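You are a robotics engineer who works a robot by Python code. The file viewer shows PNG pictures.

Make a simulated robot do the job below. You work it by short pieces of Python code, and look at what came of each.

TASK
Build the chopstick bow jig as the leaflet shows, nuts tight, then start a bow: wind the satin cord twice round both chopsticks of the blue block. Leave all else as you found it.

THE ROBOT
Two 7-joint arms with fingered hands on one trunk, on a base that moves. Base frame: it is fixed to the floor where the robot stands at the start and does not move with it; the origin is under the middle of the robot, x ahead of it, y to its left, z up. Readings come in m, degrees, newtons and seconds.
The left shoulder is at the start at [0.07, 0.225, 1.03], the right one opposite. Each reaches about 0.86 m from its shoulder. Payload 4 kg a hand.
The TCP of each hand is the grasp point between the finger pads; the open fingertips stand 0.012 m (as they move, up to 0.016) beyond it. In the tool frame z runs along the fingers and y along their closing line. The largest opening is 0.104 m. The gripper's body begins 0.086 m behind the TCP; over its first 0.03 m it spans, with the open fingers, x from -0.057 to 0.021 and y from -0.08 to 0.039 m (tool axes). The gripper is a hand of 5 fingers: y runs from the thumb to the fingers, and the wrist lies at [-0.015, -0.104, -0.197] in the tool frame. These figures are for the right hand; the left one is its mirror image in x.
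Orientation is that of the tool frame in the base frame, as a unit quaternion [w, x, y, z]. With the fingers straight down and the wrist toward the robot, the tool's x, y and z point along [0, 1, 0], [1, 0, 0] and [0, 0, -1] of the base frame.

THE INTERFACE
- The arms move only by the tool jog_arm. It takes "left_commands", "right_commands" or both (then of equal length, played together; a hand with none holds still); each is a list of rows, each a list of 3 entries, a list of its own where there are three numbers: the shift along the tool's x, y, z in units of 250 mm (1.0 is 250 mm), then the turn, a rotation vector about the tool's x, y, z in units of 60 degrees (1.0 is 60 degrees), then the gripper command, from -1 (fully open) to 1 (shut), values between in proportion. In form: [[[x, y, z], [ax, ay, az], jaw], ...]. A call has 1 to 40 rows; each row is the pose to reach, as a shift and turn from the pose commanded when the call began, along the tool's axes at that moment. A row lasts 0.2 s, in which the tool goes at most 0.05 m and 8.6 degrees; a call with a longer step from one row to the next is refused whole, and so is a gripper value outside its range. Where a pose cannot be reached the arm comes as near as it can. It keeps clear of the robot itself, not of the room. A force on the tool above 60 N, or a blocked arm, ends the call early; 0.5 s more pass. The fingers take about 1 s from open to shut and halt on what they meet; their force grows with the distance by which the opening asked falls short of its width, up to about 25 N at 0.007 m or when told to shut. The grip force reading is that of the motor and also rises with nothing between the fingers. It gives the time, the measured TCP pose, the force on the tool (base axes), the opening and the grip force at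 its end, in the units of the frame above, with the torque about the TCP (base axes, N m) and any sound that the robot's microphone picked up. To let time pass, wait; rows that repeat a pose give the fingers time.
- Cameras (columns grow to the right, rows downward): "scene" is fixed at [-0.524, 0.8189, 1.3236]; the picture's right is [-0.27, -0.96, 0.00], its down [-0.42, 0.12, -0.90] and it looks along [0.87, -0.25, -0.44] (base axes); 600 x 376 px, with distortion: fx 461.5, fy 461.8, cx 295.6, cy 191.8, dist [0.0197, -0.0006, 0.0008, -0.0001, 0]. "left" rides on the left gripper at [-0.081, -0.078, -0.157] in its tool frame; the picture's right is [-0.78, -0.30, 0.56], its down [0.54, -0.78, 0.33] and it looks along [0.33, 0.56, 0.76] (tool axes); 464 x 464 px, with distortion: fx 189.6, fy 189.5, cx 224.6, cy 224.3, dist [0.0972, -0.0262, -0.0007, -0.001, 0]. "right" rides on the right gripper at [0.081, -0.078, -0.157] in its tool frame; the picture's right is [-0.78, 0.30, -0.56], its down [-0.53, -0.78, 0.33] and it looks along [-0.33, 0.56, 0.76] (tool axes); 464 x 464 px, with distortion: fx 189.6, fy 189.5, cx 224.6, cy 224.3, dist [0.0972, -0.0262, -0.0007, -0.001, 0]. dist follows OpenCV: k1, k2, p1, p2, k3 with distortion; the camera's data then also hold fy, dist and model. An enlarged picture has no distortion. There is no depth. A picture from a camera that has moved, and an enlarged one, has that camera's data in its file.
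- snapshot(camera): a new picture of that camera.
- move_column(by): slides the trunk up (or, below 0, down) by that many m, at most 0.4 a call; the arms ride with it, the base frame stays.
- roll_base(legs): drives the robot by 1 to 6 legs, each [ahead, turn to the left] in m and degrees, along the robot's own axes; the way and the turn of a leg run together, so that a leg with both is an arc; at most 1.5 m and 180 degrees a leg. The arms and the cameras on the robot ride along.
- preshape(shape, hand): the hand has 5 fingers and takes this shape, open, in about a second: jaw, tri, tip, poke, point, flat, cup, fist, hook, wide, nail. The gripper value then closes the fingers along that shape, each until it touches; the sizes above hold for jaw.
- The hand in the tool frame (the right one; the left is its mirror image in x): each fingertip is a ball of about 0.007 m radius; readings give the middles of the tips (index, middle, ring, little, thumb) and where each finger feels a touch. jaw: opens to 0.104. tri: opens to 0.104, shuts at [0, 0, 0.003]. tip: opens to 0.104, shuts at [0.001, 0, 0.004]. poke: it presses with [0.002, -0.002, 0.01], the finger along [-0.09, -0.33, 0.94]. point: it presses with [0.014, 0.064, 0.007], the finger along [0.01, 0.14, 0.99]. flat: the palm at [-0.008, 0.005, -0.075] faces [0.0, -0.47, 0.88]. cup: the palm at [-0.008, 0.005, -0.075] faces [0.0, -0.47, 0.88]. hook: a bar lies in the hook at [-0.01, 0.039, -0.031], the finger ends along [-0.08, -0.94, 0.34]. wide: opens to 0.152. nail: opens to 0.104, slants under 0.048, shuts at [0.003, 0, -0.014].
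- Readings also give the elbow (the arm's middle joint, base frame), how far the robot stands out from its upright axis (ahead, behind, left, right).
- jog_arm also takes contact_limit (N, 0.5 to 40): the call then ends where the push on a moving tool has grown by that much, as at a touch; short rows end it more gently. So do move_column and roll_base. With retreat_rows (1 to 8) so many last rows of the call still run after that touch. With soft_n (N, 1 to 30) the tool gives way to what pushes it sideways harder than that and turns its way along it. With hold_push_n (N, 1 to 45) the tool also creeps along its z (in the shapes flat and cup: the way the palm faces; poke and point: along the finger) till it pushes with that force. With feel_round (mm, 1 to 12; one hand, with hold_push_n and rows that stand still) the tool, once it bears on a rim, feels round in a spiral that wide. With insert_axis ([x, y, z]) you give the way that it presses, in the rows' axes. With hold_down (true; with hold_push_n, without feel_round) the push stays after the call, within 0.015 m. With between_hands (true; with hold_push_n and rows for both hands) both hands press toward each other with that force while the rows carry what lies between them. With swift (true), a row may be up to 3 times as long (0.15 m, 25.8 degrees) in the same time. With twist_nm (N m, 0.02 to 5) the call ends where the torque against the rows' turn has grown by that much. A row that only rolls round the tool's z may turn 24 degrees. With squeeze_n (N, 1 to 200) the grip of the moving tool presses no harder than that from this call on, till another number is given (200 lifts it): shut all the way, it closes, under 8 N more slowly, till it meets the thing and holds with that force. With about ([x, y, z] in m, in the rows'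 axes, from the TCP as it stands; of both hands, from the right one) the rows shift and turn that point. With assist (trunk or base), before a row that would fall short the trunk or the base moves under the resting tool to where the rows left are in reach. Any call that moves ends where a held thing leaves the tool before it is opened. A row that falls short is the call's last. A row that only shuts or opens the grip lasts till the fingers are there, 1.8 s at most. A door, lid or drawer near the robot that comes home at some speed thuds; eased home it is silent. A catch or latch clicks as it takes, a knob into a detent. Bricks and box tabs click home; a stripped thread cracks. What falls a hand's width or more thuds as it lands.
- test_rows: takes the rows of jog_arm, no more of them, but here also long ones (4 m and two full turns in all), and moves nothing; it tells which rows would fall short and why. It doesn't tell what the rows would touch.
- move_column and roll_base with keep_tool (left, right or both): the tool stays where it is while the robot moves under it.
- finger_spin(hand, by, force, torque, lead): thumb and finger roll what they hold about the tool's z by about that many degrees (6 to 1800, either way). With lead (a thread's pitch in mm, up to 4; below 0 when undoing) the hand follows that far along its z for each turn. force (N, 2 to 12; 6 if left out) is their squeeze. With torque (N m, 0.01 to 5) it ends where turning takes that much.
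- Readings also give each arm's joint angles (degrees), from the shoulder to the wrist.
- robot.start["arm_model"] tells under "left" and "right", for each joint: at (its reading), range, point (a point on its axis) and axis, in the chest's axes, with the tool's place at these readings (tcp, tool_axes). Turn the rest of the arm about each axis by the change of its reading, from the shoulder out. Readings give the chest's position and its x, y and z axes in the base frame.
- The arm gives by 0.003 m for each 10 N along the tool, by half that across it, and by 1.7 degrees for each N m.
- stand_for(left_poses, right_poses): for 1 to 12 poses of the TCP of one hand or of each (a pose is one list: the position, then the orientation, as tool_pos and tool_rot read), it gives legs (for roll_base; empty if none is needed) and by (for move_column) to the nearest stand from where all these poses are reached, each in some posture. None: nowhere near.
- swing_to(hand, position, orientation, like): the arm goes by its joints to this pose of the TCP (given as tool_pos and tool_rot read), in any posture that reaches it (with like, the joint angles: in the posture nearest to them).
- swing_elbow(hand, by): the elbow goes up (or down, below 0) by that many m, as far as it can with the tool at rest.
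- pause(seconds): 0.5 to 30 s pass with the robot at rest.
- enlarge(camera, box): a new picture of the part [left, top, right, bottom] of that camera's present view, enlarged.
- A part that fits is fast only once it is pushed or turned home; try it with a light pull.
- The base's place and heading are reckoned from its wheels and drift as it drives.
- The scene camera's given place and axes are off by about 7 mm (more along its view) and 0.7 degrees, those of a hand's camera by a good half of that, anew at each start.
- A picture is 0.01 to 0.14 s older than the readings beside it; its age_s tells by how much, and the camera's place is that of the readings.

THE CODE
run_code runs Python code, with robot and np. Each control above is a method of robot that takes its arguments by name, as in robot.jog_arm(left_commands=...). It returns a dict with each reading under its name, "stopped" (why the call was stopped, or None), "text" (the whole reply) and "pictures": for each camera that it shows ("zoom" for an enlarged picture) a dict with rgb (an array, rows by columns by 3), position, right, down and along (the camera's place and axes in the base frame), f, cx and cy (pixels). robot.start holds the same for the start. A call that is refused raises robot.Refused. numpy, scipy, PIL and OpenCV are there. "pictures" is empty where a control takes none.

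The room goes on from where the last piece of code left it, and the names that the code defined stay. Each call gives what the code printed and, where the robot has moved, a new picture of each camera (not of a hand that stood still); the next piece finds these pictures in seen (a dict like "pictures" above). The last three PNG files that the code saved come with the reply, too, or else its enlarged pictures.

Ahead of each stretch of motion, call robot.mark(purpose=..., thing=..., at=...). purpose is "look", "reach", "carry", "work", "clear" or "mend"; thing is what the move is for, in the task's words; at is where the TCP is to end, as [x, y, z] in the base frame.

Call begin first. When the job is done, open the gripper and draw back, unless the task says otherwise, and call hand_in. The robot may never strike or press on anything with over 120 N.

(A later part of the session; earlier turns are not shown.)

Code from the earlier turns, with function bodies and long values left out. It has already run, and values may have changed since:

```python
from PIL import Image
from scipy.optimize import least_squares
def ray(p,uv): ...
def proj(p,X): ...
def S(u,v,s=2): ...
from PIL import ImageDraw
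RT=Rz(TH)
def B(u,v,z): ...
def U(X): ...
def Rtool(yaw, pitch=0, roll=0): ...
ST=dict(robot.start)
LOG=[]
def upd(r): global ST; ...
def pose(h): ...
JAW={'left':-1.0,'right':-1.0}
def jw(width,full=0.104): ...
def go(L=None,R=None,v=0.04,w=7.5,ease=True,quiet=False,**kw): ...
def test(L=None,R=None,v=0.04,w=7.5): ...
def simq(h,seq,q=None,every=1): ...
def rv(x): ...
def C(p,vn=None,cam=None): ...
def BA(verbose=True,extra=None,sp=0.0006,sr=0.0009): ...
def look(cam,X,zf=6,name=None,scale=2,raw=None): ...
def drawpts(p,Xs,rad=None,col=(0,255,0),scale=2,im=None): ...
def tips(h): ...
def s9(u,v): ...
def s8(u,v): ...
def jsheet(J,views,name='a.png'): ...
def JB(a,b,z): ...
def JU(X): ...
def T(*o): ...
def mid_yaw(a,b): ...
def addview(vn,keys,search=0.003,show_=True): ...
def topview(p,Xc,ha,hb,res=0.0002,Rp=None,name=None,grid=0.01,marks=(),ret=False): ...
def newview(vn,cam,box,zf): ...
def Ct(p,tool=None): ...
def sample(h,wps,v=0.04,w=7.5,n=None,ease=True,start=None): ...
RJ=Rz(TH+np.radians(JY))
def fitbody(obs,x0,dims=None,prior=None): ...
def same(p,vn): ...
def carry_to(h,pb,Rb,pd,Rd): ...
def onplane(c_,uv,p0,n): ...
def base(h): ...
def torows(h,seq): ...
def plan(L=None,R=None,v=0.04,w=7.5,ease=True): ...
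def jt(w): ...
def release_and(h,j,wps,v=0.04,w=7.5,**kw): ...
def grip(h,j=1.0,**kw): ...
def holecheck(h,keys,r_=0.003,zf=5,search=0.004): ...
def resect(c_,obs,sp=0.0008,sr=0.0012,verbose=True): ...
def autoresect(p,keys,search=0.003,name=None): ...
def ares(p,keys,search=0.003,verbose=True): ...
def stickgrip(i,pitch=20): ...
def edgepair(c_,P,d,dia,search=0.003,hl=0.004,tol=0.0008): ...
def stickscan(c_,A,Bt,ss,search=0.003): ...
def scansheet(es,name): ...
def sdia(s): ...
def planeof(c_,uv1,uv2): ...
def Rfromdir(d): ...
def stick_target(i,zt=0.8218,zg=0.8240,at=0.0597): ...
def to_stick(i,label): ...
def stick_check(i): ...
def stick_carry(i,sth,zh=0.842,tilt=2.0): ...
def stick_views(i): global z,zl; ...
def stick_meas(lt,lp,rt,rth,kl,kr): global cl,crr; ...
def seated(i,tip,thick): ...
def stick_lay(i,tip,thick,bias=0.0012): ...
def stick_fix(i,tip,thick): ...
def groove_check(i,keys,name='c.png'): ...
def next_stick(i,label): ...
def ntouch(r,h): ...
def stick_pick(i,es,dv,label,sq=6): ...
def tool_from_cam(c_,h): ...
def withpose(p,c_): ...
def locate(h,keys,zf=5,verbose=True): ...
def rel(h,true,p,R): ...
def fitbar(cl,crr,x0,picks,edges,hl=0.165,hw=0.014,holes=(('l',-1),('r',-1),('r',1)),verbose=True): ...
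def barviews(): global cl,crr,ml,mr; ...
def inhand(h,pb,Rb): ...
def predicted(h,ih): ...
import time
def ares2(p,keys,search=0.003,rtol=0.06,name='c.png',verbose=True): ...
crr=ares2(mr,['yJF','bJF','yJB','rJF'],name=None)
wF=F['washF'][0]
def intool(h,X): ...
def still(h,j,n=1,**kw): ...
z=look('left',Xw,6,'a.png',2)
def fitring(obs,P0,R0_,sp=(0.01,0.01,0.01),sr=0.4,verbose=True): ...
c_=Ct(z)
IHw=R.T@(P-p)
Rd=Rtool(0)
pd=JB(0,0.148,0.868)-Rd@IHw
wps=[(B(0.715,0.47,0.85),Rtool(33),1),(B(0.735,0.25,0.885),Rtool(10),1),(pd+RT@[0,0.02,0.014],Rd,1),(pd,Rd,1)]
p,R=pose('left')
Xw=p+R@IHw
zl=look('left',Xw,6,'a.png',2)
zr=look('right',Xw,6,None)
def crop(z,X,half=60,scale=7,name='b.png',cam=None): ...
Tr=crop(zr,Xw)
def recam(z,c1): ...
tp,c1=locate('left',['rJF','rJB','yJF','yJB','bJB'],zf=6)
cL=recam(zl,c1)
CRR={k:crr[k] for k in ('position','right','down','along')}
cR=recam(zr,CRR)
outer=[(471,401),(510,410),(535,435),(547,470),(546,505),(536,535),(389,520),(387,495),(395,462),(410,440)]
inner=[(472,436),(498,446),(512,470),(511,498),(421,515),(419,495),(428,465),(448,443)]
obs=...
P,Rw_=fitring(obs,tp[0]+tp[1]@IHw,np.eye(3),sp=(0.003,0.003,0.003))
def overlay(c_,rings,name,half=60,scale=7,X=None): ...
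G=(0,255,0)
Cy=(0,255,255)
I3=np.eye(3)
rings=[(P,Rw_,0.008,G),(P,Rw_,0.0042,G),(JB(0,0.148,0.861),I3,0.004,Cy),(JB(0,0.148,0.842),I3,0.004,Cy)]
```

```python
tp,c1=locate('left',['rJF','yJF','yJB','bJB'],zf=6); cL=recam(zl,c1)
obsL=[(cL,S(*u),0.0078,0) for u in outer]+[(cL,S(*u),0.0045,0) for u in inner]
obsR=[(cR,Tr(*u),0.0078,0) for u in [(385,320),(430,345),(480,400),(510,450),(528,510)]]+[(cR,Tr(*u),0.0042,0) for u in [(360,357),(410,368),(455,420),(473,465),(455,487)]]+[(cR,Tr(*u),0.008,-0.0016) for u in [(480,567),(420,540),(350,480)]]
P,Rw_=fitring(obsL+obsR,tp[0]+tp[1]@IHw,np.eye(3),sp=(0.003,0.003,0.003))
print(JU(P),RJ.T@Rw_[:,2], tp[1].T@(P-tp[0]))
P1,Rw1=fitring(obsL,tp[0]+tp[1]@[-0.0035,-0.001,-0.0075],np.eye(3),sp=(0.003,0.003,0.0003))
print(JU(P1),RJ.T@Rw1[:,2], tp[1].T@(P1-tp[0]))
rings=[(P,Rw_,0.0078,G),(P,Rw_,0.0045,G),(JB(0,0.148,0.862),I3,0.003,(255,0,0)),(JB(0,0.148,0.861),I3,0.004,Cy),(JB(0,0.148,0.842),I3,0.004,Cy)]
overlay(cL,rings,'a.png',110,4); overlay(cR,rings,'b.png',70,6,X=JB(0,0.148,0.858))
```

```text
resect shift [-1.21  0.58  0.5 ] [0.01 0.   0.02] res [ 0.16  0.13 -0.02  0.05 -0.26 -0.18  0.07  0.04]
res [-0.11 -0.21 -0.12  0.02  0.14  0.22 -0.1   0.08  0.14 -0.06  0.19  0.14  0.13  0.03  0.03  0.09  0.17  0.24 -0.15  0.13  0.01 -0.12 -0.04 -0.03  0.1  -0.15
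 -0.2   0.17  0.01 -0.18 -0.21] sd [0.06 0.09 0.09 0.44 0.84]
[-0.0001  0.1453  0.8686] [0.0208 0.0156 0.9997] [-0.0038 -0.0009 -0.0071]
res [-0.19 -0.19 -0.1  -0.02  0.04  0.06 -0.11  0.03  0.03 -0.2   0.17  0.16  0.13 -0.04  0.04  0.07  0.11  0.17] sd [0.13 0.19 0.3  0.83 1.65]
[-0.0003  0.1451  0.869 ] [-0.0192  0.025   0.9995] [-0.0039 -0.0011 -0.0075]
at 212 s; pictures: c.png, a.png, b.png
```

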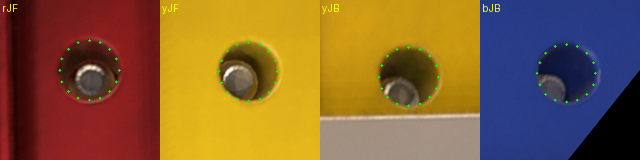

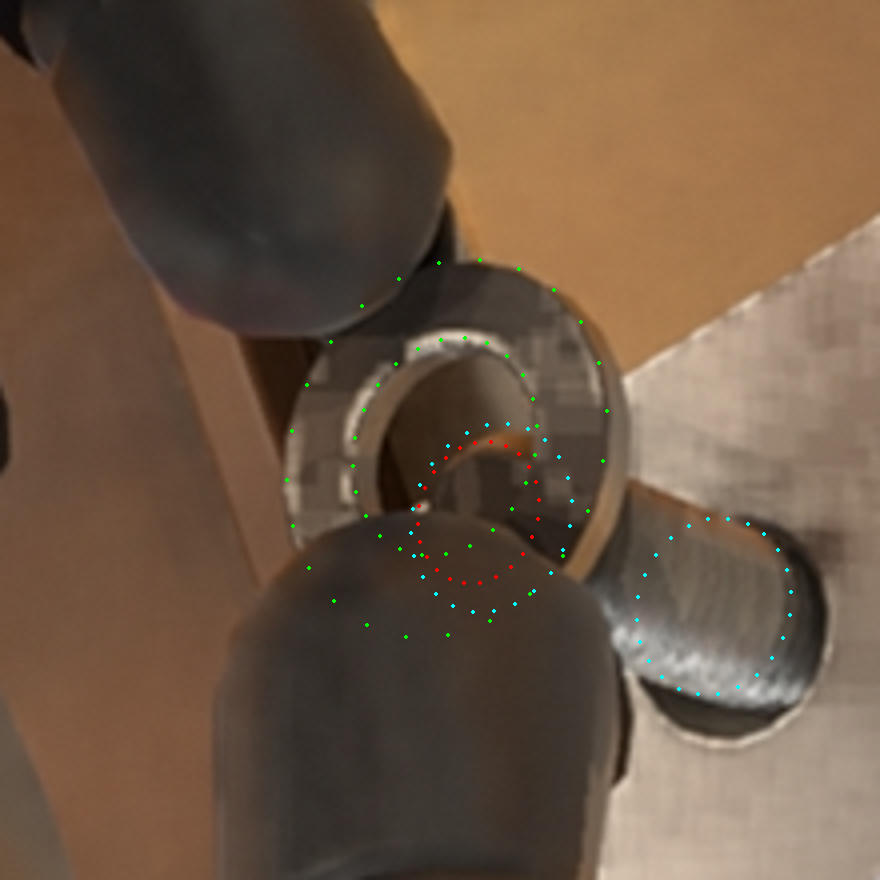

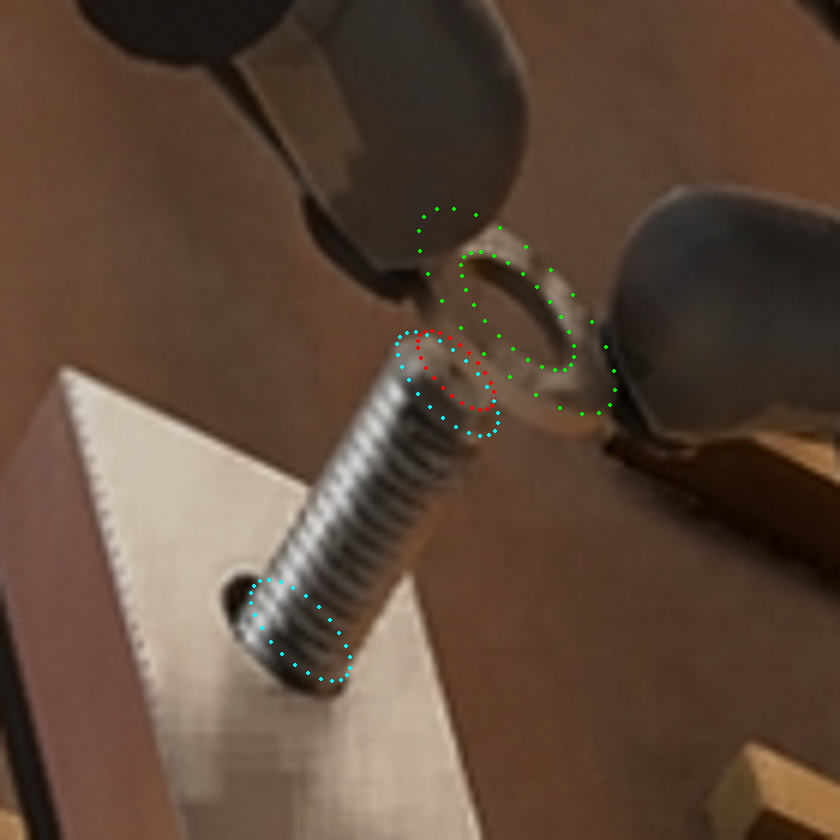

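```python
p,R=base('left'); d=JB(0,0.1478,0.8652)-P
r=go(L=[(p+d,R,1)],v=0.004)
def washview(Xs,keys):
    global tp,cL,cR,zl,zr
    p,R=pose('left'); Xw=p+R@IHw
    zl=look('left',Xw,6); zr=look('right',Xw,6)
    tp,c1=locate('left',keys,zf=6); cL=recam(zl,c1); cR=recam(zr,CRR)
    P=tp[0]+tp[1]@IHw; print('washer by in-hand pose',JU(P))
    rings=[(P,I3,0.0078,G),(P,I3,0.0045,G),(Xs,I3,0.003,(255,0,0)),(Xs-[0,0,0.001],I3,0.004,Cy),(np.r_[Xs[:2],0.840],I3,0.004,Cy)]
    overlay(cL,rings,'a.png',110,4); overlay(cR,rings,'b.png',70,6,X=Xs-[0,0,0.004]); return P
IHw=tp[1].T@(P-tp[0])
P=washview(JB(0,0.148,0.862),['rJF','yJF','yJB','bJB'])
```

```text
left uvz [0.7439 0.1056 0.8561] yaw -0.04 z-axis [ 0.002  0.001 -1.   ] F [-1.5, -0.3, -0.4] T [0.01, -0.01, 0.03] w 0.0088 g 3.1 q [41.8, 36.1, -49.4, 116.1, 26.3, -90.3, 54.3]
  > left_touch: [[-0.0023, 0.0062, -0.0063], -, -, -, [-0.0019, -0.0088, -0.0066]]
  > left joints allow a turn about the tool's z of: [220.0, -40.0]
resect shift [0.22 0.13 1.68] [-0.01 -0.03  0.04] res [ 0.12  0.13  0.05  0.01 -0.21 -0.18]
washer by in-hand pose [-0.0002  0.1499  0.8649]
at 213 s; pictures: scene, left, c.png, a.png, b.png
```

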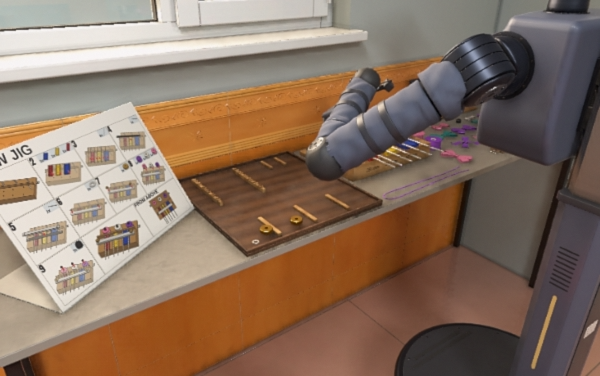

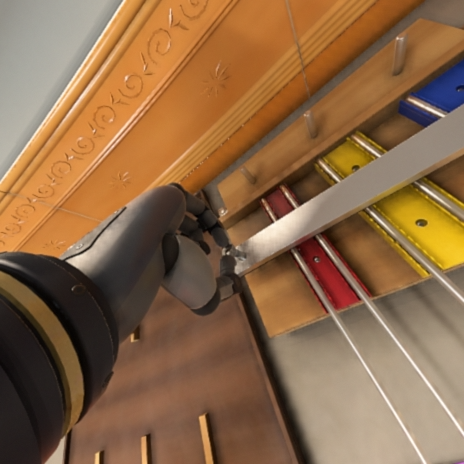

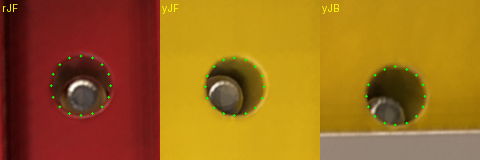

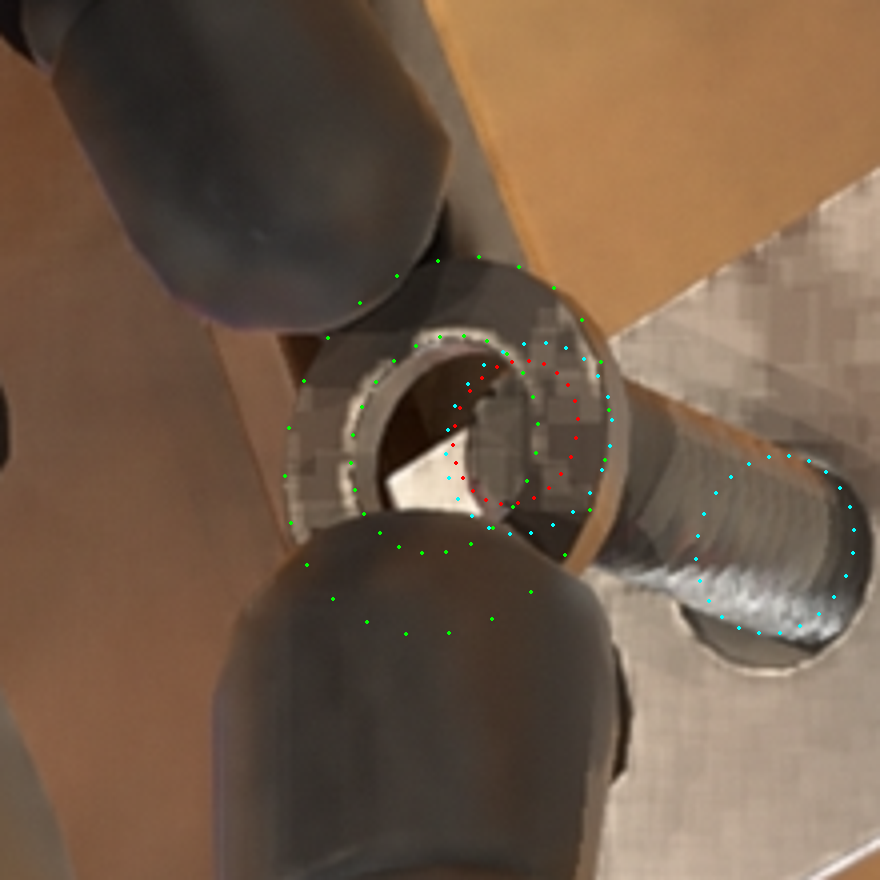

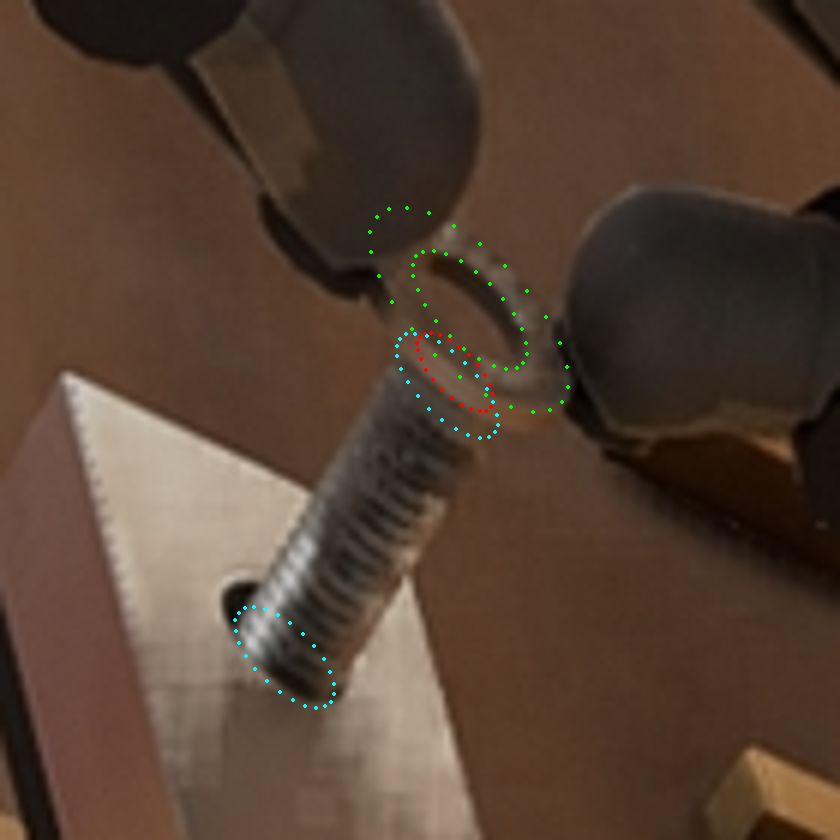

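```python
import re,ast
def cmdpos(h,n=8):
    p,R=pose(h); ft=np.array(ST[h+'_fingertips']); rng=np.random.default_rng(0); out=[]
    for i in range(n):
        s=rng.uniform(-0.002,0.002,3)
        t=robot.test_rows(**{h+'_commands':[[[float(x) for x in s/0.25],[0,0,0],float(JAW[h])]]})['text']
        a=np.array(ast.literal_eval(re.search(r'\(base frame\): (\[\[.*?\]\])',t).group(1)))
        out+=list(a-(ft+s)@R.T)
    return np.mean(out,0),np.std(out,0)
t0=time.time(); pc,sd=cmdpos('left'); print(U(pc),sd,time.time()-t0)
print('reading',U(pose('left')[0]),'cam',U(tp[0]))
print([ (np.round(U(np.array(l['left_tool_pos'])),4).tolist(),l['left_joint angles']) for l in LOG[-3:]])
```

```text
[0.7436 0.1058 0.8569] [0.0004 0.0004 0.0003] 1.1072397232055664
reading [0.7439 0.1056 0.8561] cam [0.7442 0.1056 0.8578]
[([0.7088, 0.5091, 0.7996], [14.7, 77.7, -31.3, 97.4, 39.9, -57.9, 69.0]), ([0.7454, 0.1001, 0.861], [42.4, 35.3, -49.7, 116.1, 26.3, -91.2, 54.5]), ([0.7439, 0.1056, 0.8561], [41.8, 36.1, -49.4, 116.1, 26.3, -90.3, 54.3])]
at 213 s; pictures: scene
```

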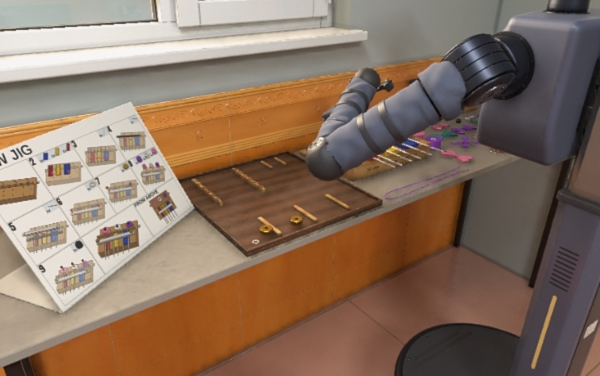

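```python
p,R=base('left'); d=JB(0,0.1478,0.8650)-P
r=go(L=[(p+d,R,1)],v=0.002)
P=washview(JB(0,0.148,0.862),['rJF','yJF','yJB','bJB'])
pc2,sd=cmdpos('left'); print('cmd',U(pc2),'expected',U(pc+d),'cam',U(tp[0]))
```

```text
left uvz [0.7447 0.1038 0.8568] yaw -0.04 z-axis [-0.001  0.002 -1.   ] F [0.2, 0.2, -0.1] T [0.02, 0.02, -0.01] w 0.0088 g 3.0 q [41.8, 35.8, -49.5, 116.0, 26.2, -90.3, 54.4]
  > left_touch: [[-0.0019, 0.0065, -0.0072], -, -, -, [-0.0002, -0.0095, -0.0063]]
  > left joints allow a turn about the tool's z of: [220.0, -40.0]
resect shift [-0.36  0.14  1.15] [-0.01 -0.03 -0.  ] res [ 0.21  0.1  -0.14  0.05 -0.24 -0.13  0.13 -0.03]
washer by in-hand pose [0.     0.1482 0.8651]
cmd [0.7438 0.1037 0.857 ] expected [0.7439 0.1037 0.857 ] cam [0.7444 0.104  0.8579]
at 213 s; pictures: scene, c.png, a.png, b.png
```

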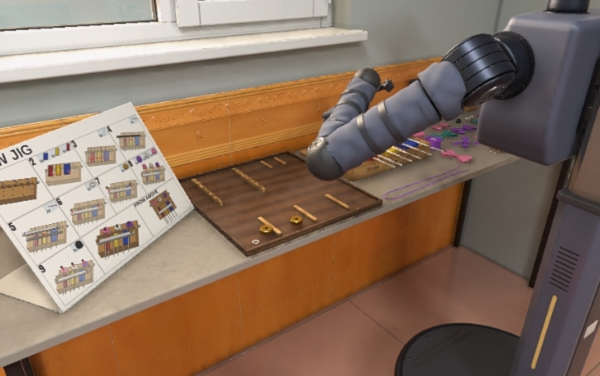

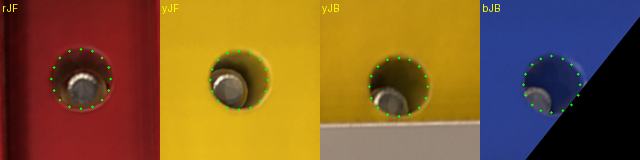

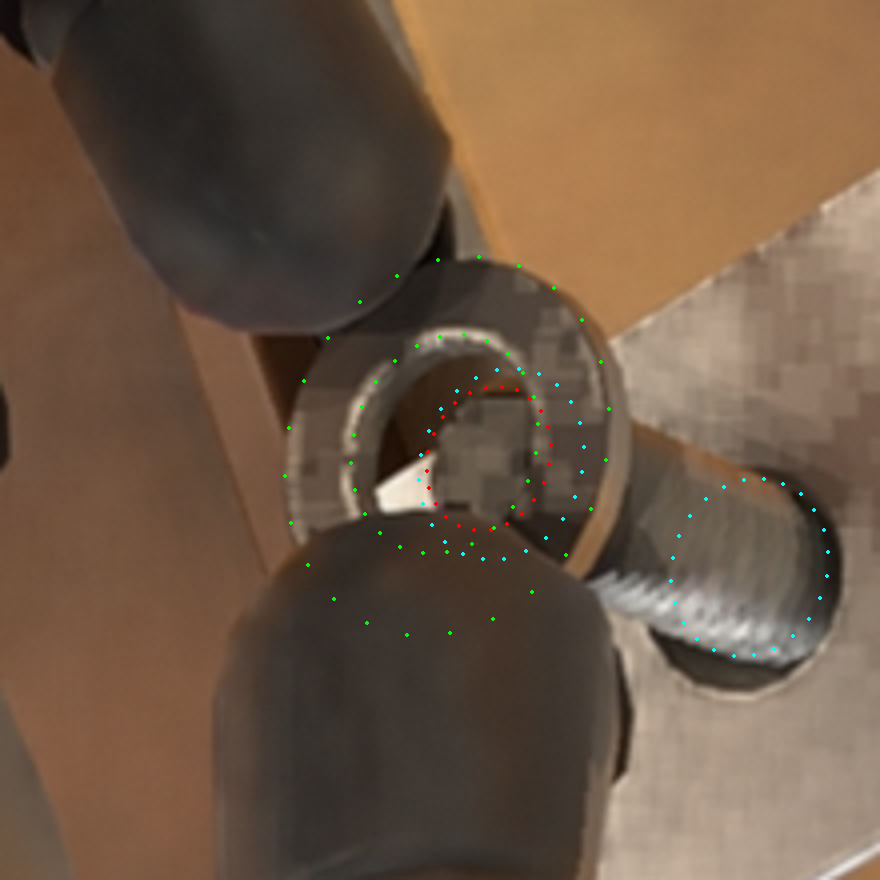

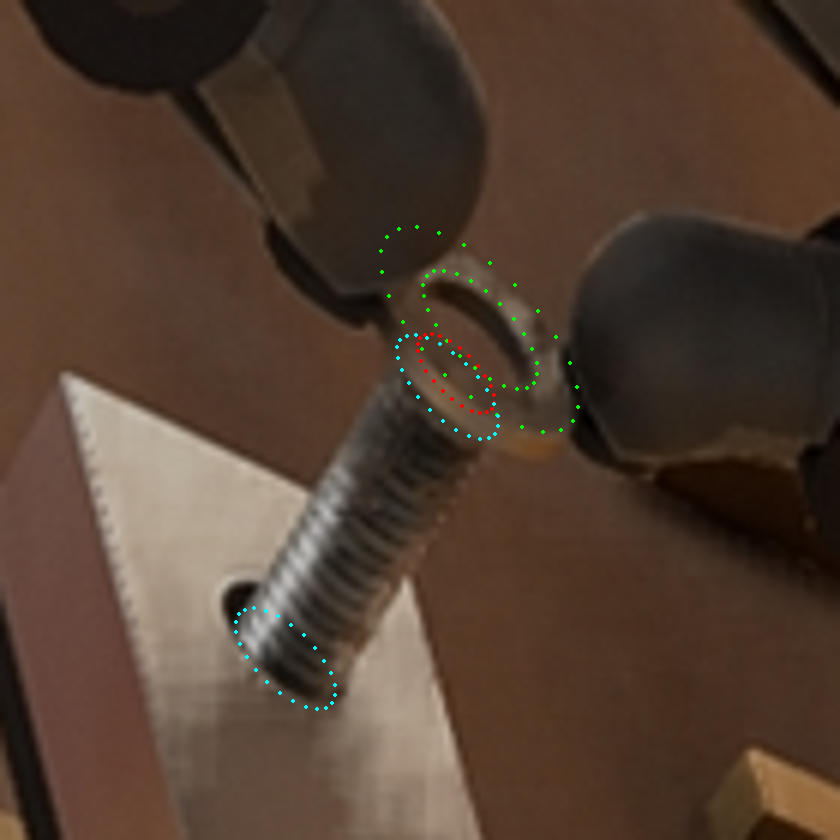

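```python
p,R=base('left')
r=go(L=[(p+RJ@[-0.0001,-0.0002,-0.0075],R,1)],v=0.002,contact_limit=2.0)
P=washview(JB(0,0.148,0.862),['rJF','yJF','yJB'])
```

```text
left uvz [0.7447 0.1049 0.8497] yaw -0.04 z-axis [ 0.002  0.001 -1.   ] F [-0.5, 0.7, 0.2] T [0.0, 0.03, 0.01] w 0.0088 g 2.9 q [41.8, 36.4, -50.9, 115.6, 25.8, -89.0, 55.2]
  > left_touch: [[-0.0024, 0.0054, -0.0074], -, -, -, [-0.0007, -0.0088, -0.0062]]
  > left joints allow a turn about the tool's z of: [220.0, -40.0]
resect shift [-0.26 -0.93  1.18] [-0.02 -0.02  0.03] res [ 0.17  0.14  0.02  0.03 -0.18 -0.2 ]
washer by in-hand pose [-0.0003  0.1483  0.858 ]
at 215 s; pictures: scene, left, c.png, a.png, b.png
```

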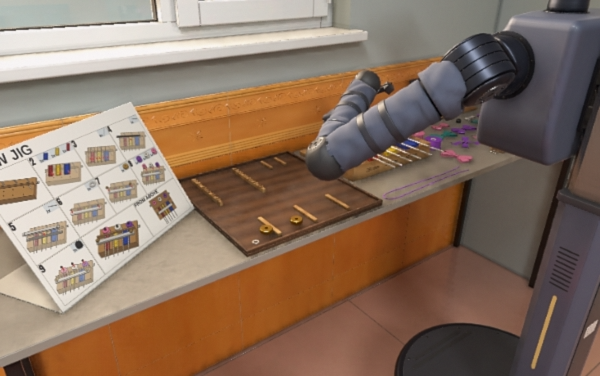

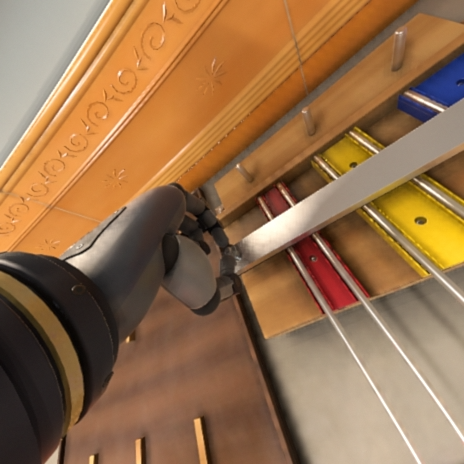

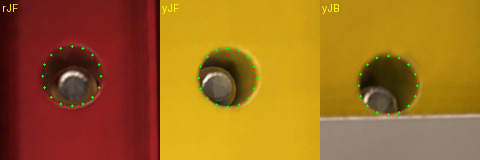

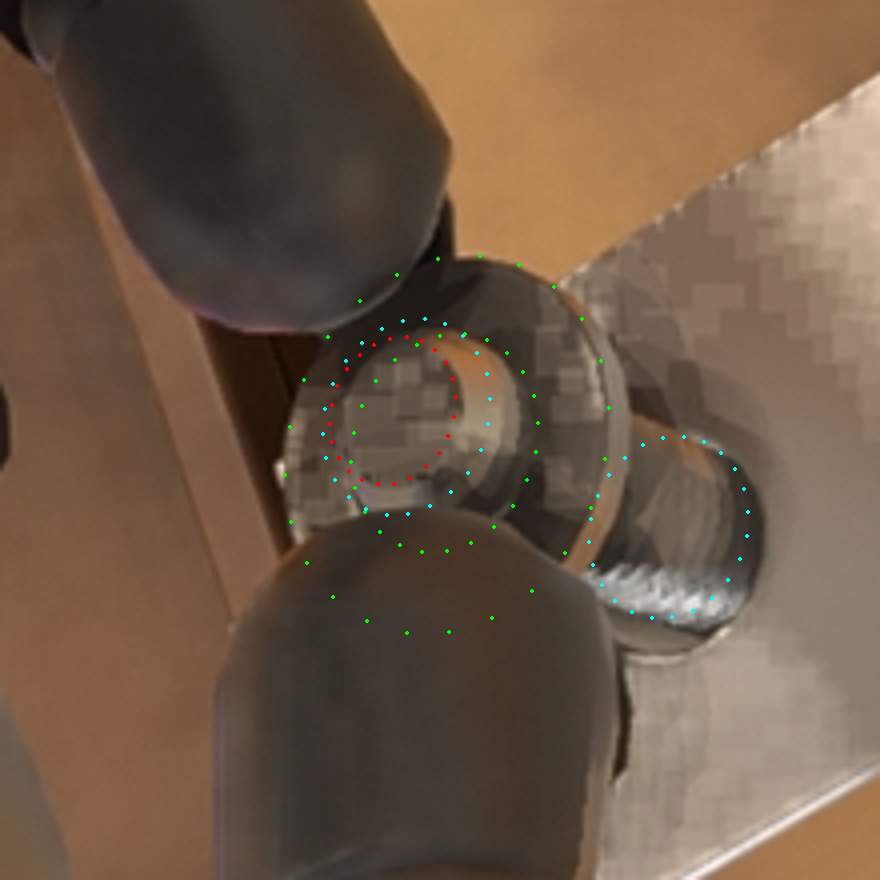

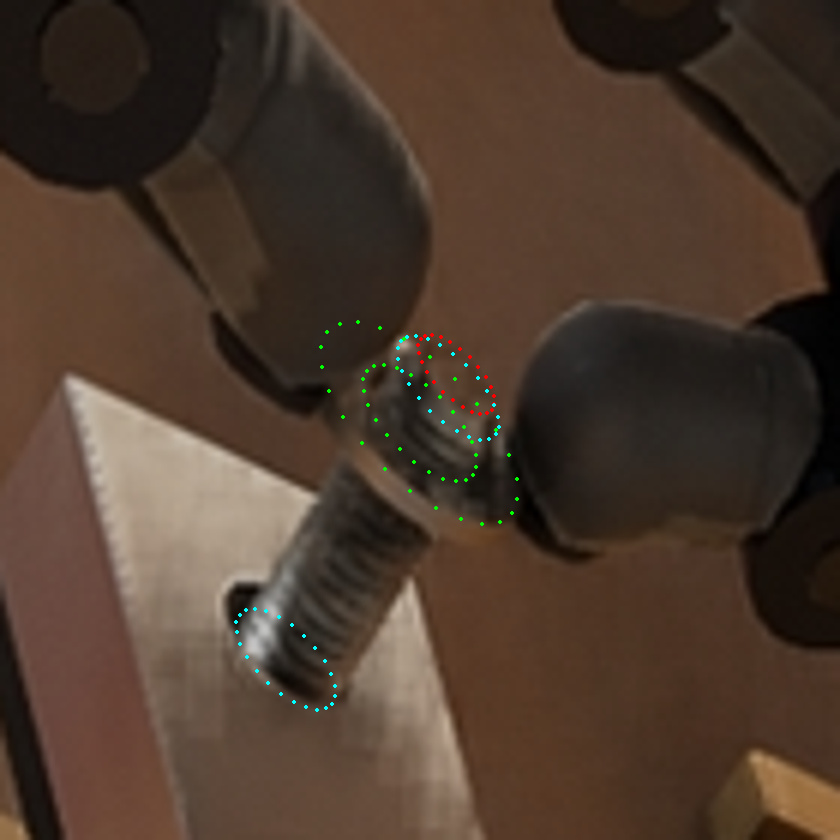

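```python
base_old=base; _BC={}
def base(h):
    key=(h,len(LOG)); 
    if key not in _BC:
        p,R=base_old(h)
        try:
            pc,sd=cmdpos(h,5)
            if np.linalg.norm(pc-p)<0.02: p=pc
        except Exception as e: print('cmdpos failed',e)
        _BC[key]=(p,R)
    return _BC[key][0].copy(),_BC[key][1].copy()
z=look('scene',wF+RT@[0.02,-0.02,0],6,'a.png',2); cs=C(z)
im=topview(cs,B(0.57,0.50,0.777),0.08,0.07,0.0002,name='b.png')
```

```text
at 215 s; pictures: a.png, b.png
```

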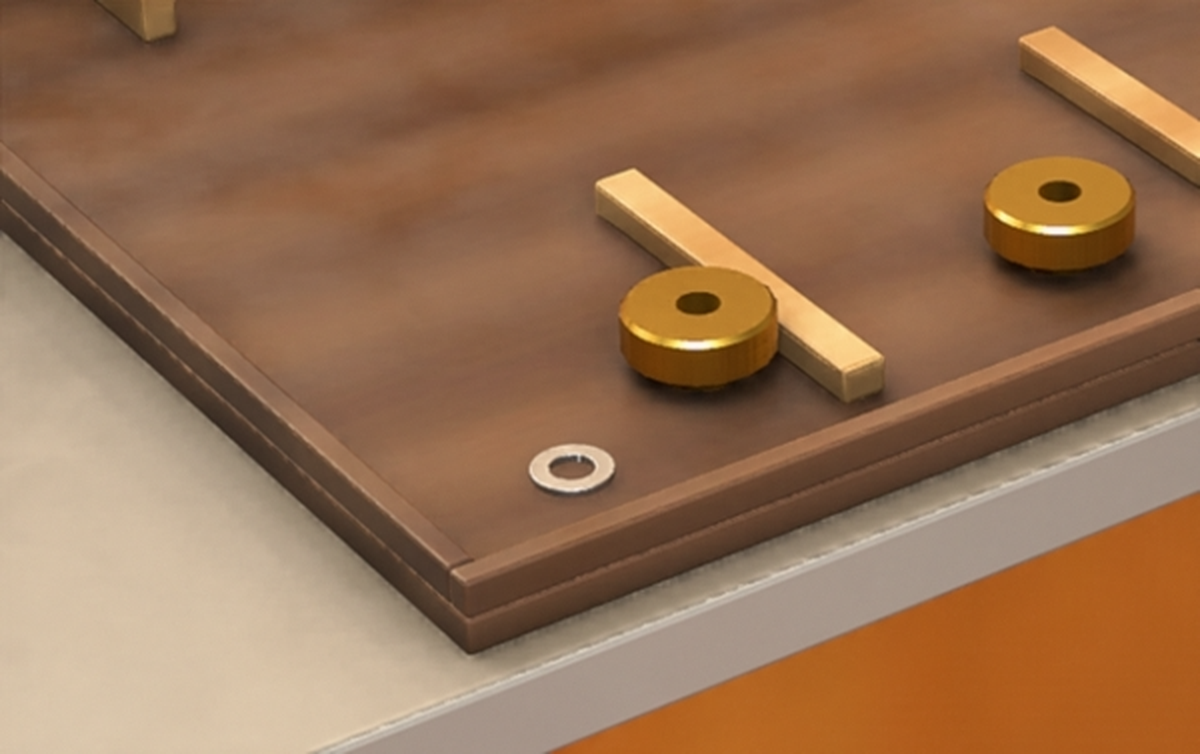

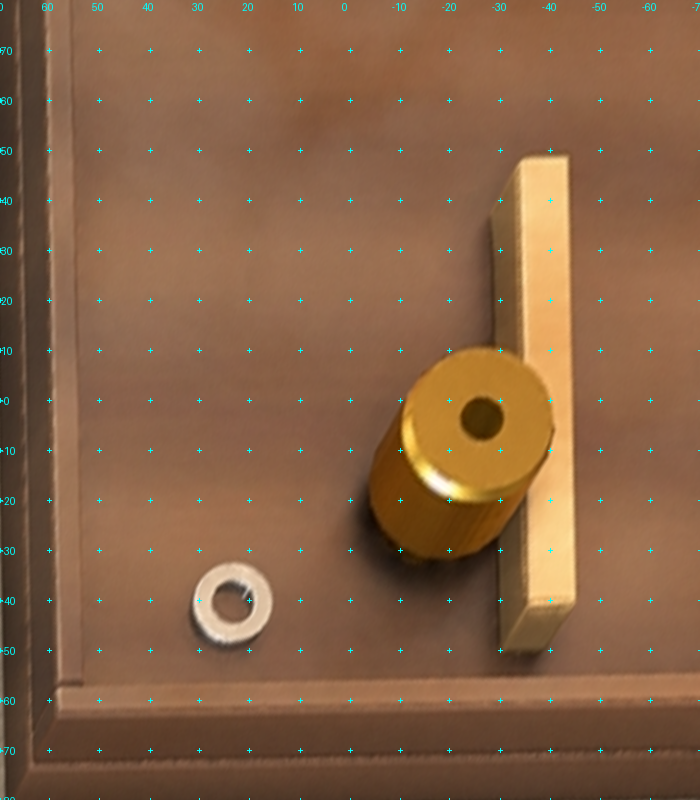

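```python
wF=B(0.5409,0.5171,0.769)
p,R=base('left'); j=jw(0.028); JAW['left']=j
PT=np.array([-0.014,0.064,0.007])
for yw in (20,35,50):
    Rp_=Rtool(yw); t0_=wF-Rp_@PT; t1_=B(0.63,0.515,0.769)-Rp_@PT
    wps=[(p+[0,0,0.03],R,j),(B(0.68,0.25,0.885),Rtool(yw*0.4),j),(t0_+[0,0,0.05],Rp_,j),(t0_,Rp_,j)]
    s=plan(L=wps); print(yw); q=simq('left',s['left'],every=100); test(L=wps+[(t1_,Rp_,j)])
JAW['left']=1
wr=[(B(0.66,-0.47,0.92),Rtool(70),-1)]
s=plan(R=wr); simq('right',s['right'],every=100); test(R=wr)
```

```text
20
0 [ 43.  36. -50. 116.  27. -91.  55.] [0.48 0.37 0.96]
15 [ 38. 113. -98. 119. -17. -18. 120.] [0.21 0.5  1.24]
18 rows: every row is in reach
left fingertips at the last pose, as now bent (base frame): [[0.381, 0.667, 0.788], [0.363, 0.667, 0.829], [0.35, 0.679, 0.836], [0.342, 0.687, 0.842], [0.36, 0.652, 0.79]]
35
0 [ 43.  36. -50. 116.  27. -91.  55.] [0.48 0.37 0.96]
15 [ 19. 111. -83. 125.  -8. -35. 130.] [0.26 0.5  1.25]
18 rows: every row is in reach
left fingertips at the last pose, as now bent (base frame): [[0.389, 0.655, 0.788], [0.371, 0.651, 0.829], [0.356, 0.659, 0.836], [0.346, 0.664, 0.842], [0.373, 0.636, 0.79]]
50
0 [ 43.  36. -50. 116.  27. -91.  55.] [0.48 0.37 0.96]
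14 [  4. 109. -66. 129.   6. -49. 136.] [0.29 0.5  1.24]
17 rows: every row is in reach
left fingertips at the last pose, as now bent (base frame): [[0.4, 0.646, 0.788], [0.384, 0.638, 0.829], [0.367, 0.641, 0.836], [0.356, 0.644, 0.842], [0.389, 0.624, 0.79]]
0 [ 54.  97. -56. 128. 110. -53. -30.] [ 0.27 -0.59  1.17]
5 [ 55.  84. -58.  92. 121. -72. -69.] [ 0.33 -0.59  1.13]
6 rows: every row is in reach
right fingertips at the last pose, as now bent (base frame): [[0.772, -0.172, 0.917], [0.789, -0.171, 0.916], [0.806, -0.171, 0.92], [0.821, -0.173, 0.939], [0.776, -0.289, 0.918]]
at 215 s; pictures: scene
```

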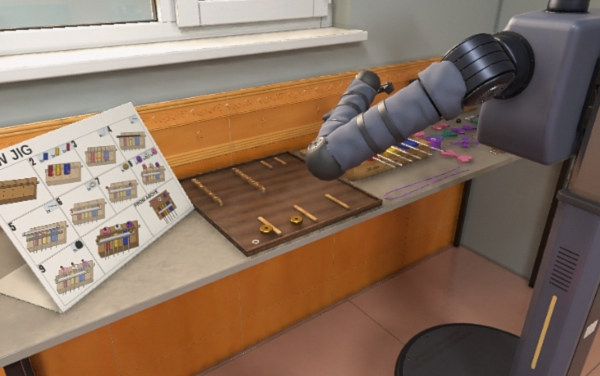

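```python
p,R=base('left'); j=jw(0.028); yw=25; Rp_=Rtool(yw); t0_=wF-Rp_@PT
robot.mark(purpose='clear',thing='washer',at=[float(x) for x in p+[0,0,0.03]])
r=still('left',j,1)
z=look('right',JB(0,0.148,0.85),6,'a.png',1.5)
robot.mark(purpose='reach',thing='second washer',at=[float(x) for x in t0_])
p,R=base('left')
wps=[(p+[0,0,0.03],R,j),(B(0.66,0.27,0.88),Rtool(yw*0.45),j),(t0_+[0,0,0.045],Rp_,j)]
r=go(L=wps,R=wr)
r=upd(robot.preshape(shape='point',hand='left')); JAW['left']=-1; print(ST['left_fingertips']); print([U(t) for t in tips('left')])
z=look('scene',wF+[0,0,0.04],4,'b.png',1.5)
print('cmd',U(base('left')[0]),'read',U(pose('left')[0]),'target',U(t0_+[0,0,0.045]))
```

```text
left uvz [0.7447 0.1046 0.8498] yaw -0.04 z-axis [ 0.002  0.001 -1.   ] F [1.0, -1.2, -0.7] T [0.0, 0.02, 0.04] w 0.0273 g 0.0 q [41.8, 36.3, -50.8, 115.6, 25.8, -89.0, 55.2]
  > left_mean force: [-0.07, -0.1, -0.11]
  > right_mean force: [0.11, -0.16, -0.01]
  > left joints allow a turn about the tool's z of: [220.0, -40.0]
left uvz [0.4751 0.5022 0.8206] yaw 24.84 z-axis [-0.004 -0.004 -1.   ] F [-0.1, 0.3, 0.6] T [0.02, -0.03, -0.01] w 0.0273 g 0.1 q [31.0, 120.8, -88.5, 125.8, -4.5, -19.7, 116.2]
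right uvz [ 0.6594 -0.4705  0.9201] yaw 69.74 z-axis [-0.006 -0.004 -1.   ] F [0.7, -0.7, -0.1] T [-0.01, 0.0, 0.0] w 0.1037 g 0.1 q [53.6, 84.2, -56.1, 92.4, 120.5, -72.5, -68.9]
  > left joints allow a turn about the tool's z of: [360.0, -120.0]
  > right joints allow a turn about the tool's z of: [210.0, -120.0]
[[-0.0141, 0.0664, -0.0019], [0.01, -0.0065, -0.0552], [0.0249, -0.0118, -0.0558], [0.0386, -0.0112, -0.0609], [-0.0182, 0.0333, -0.0271]]
[array([0.5409, 0.5174, 0.8219]), array([0.465 , 0.5087, 0.8756]), array([0.4539, 0.52  , 0.8763]), array([0.4487, 0.5327, 0.8813]), array([0.5128, 0.4998, 0.8473])]
cmd [0.4769 0.5022 0.8199] read [0.4748 0.5022 0.8204] target [0.477  0.5027 0.821 ]
at 221 s; pictures: scene, right, left, a.png, b.png
```

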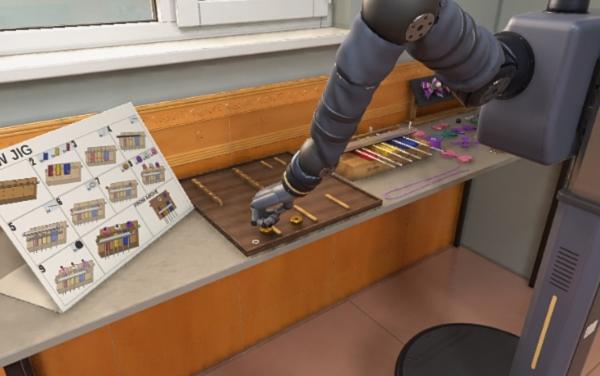

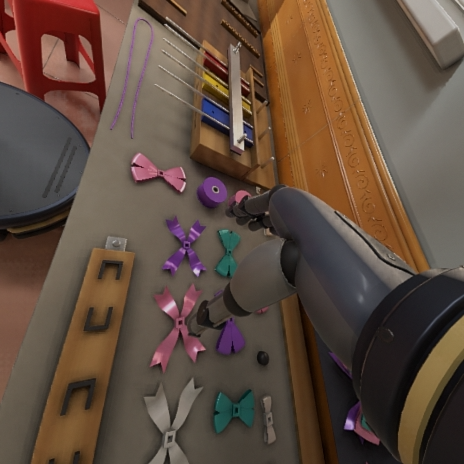

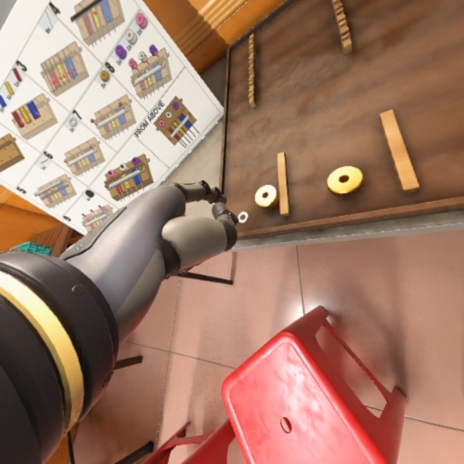

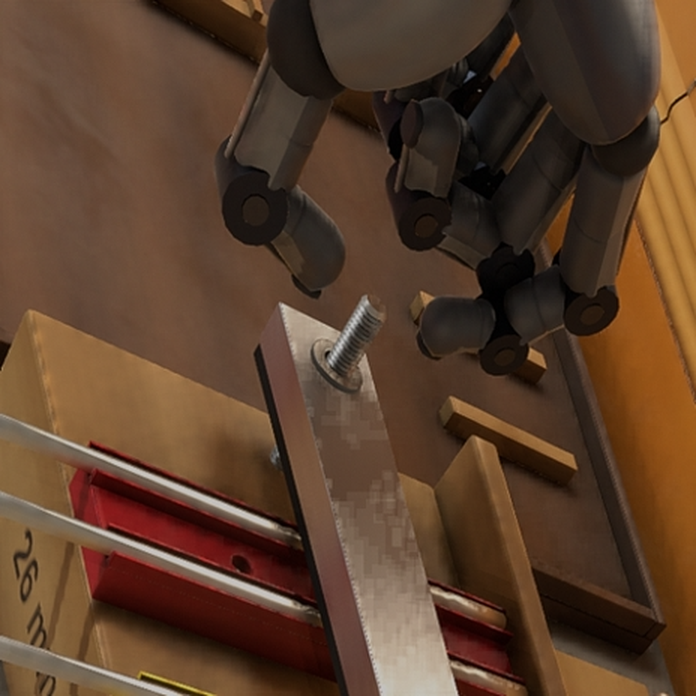

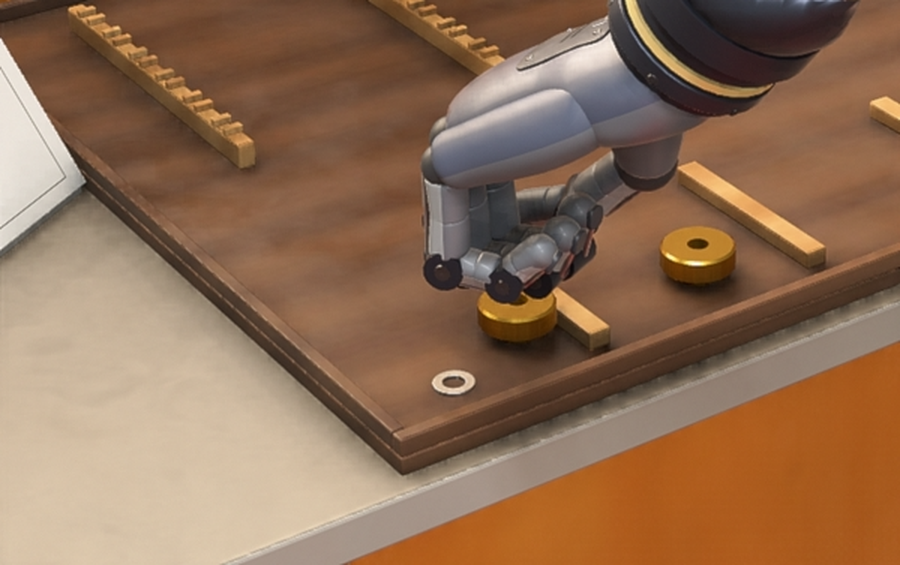

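```python
hc=holecheck('left',['washF','nutL','nutR']); wF=hc['washF']
ft=np.array(ST['left_fingertips']); PT=ft[0]
t0_=np.r_[wF[:2],0.7746]-Rp_@PT
r=go(L=[(t0_+[0,0,0.005],Rp_,-1)],v=0.012,contact_limit=2.0)
hc=holecheck('left',['washF','nutL']); print(U(tips('left')[0]),U(hc['washF']))
z=look('left',wF+[0,0,0.005],6,'a.png',2); print('cmd',U(base('left')[0]),'read',U(pose('left')[0]))
```

```text
washF [-2.03 -0.36  0.  ] r 7.97 s 1.18
nutL [-2.25 -0.2   0.  ] r 4.20 s 1.47
nutR [-2.29  0.39  0.  ] r 4.26 s 1.59
left uvz [0.4739 0.5022 0.7782] yaw 24.84 z-axis [ 0.  0. -1.] F [-0.8, -1.0, -1.0] T [0.02, 0.03, -0.02] w 0.0003 g 0.1 q [37.5, 114.0, -97.7, 122.0, -11.4, -23.4, 119.0]
  > left joints allow a turn about the tool's z of: [360.0, -120.0]
washF [-0.67  0.31  0.  ] r 8.10 s 0.74
nutL [-0.82  0.26  0.  ] r 4.22 s 1.49
[0.5368 0.516  0.7785] [0.5403 0.5174 0.7686]
cmd [0.4731 0.5018 0.7774] read [0.4739 0.5022 0.7782]
at 223 s; pictures: scene, left, c.png, a.png
```

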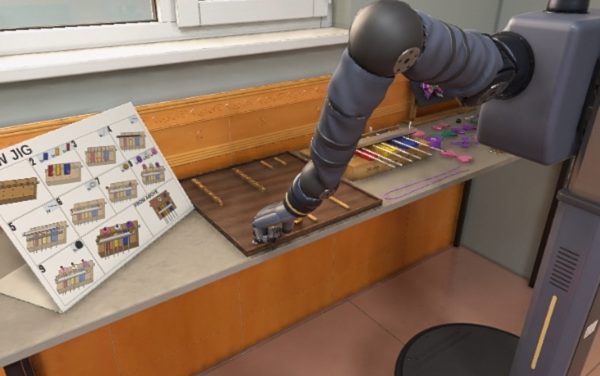

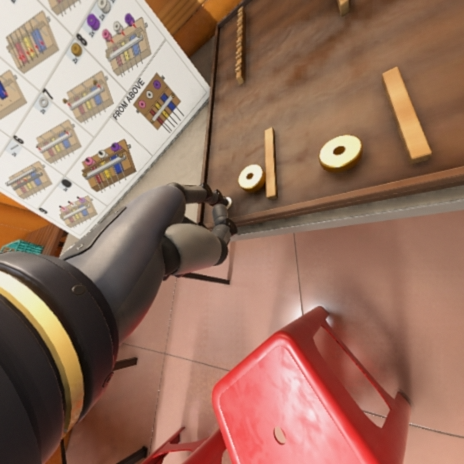

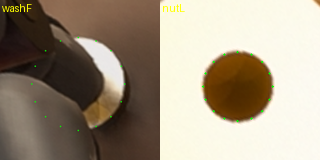

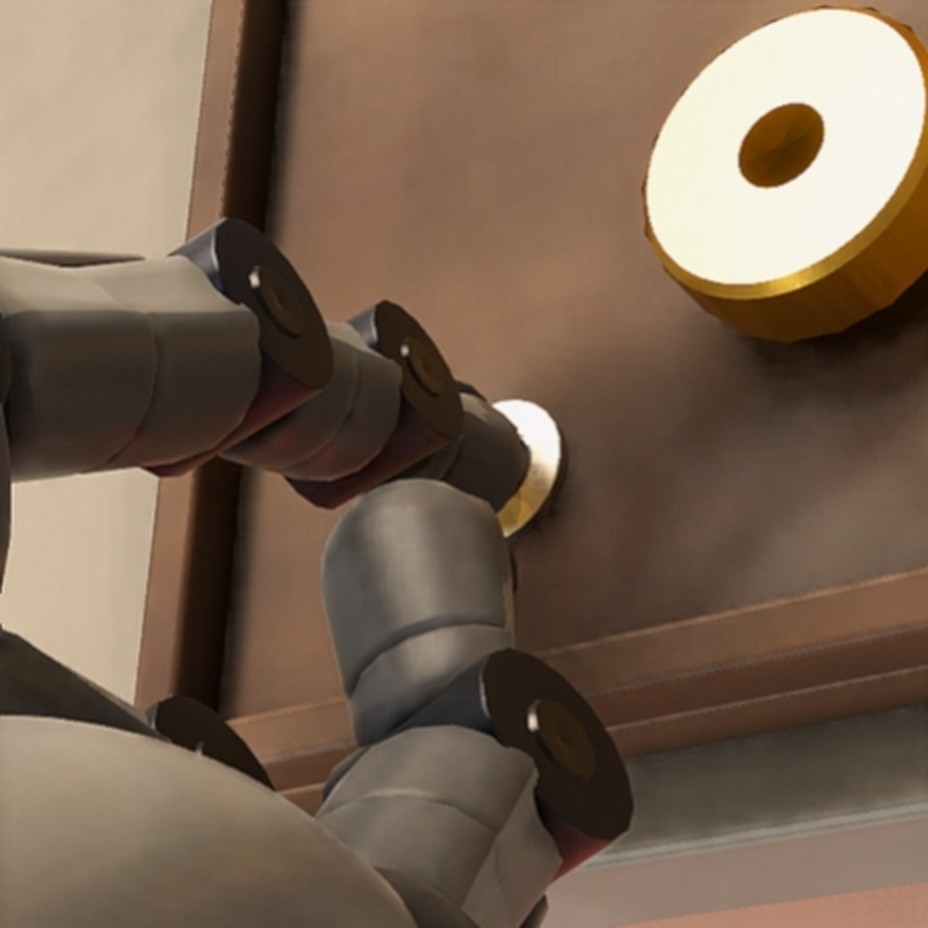

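```python
d=hc['washF']-tips('left')[0]; d[2]=0; p,R=base('left')
r=go(L=[(p+d+[0,0,-0.001],R,-1),(p+d+[0,0,-0.007],R,-1)],v=0.003,contact_limit=1.5)
print(ST['left_fingertips'][0],U(tips('left')[0]))
z=look('left',wF+[0,0,0.005],6,'a.png',2)
```

```text
left uvz [0.4775 0.5031 0.774 ] yaw 24.95 z-axis [ 0.009 -0.002 -1.   ] F [-0.3, -0.2, 0.4] T [0.02, -0.08, -0.03] w 0.0003 g 0.1 q [38.6, 113.0, -98.6, 120.8, -12.3, -23.1, 119.8]
  > left_touch: [[-0.0145, 0.0626, 0.0057], -, -, -, -]
  > left joints allow a turn about the tool's z of: [360.0, -120.0]
  > stopped in row 5 (left hand): the force on the tool changed by as much as was asked; the commanded pose now lies on the row's line, as far along as the tool got
STOPPED stopped in row 5 (left hand): the force on the tool changed by as much as was asked; the commanded pose now lies on the row's line, as far along as the tool got
[-0.0139, 0.0629, -0.0003] [0.5404 0.5171 0.7748]
at 225 s; pictures: scene, left, a.png
```

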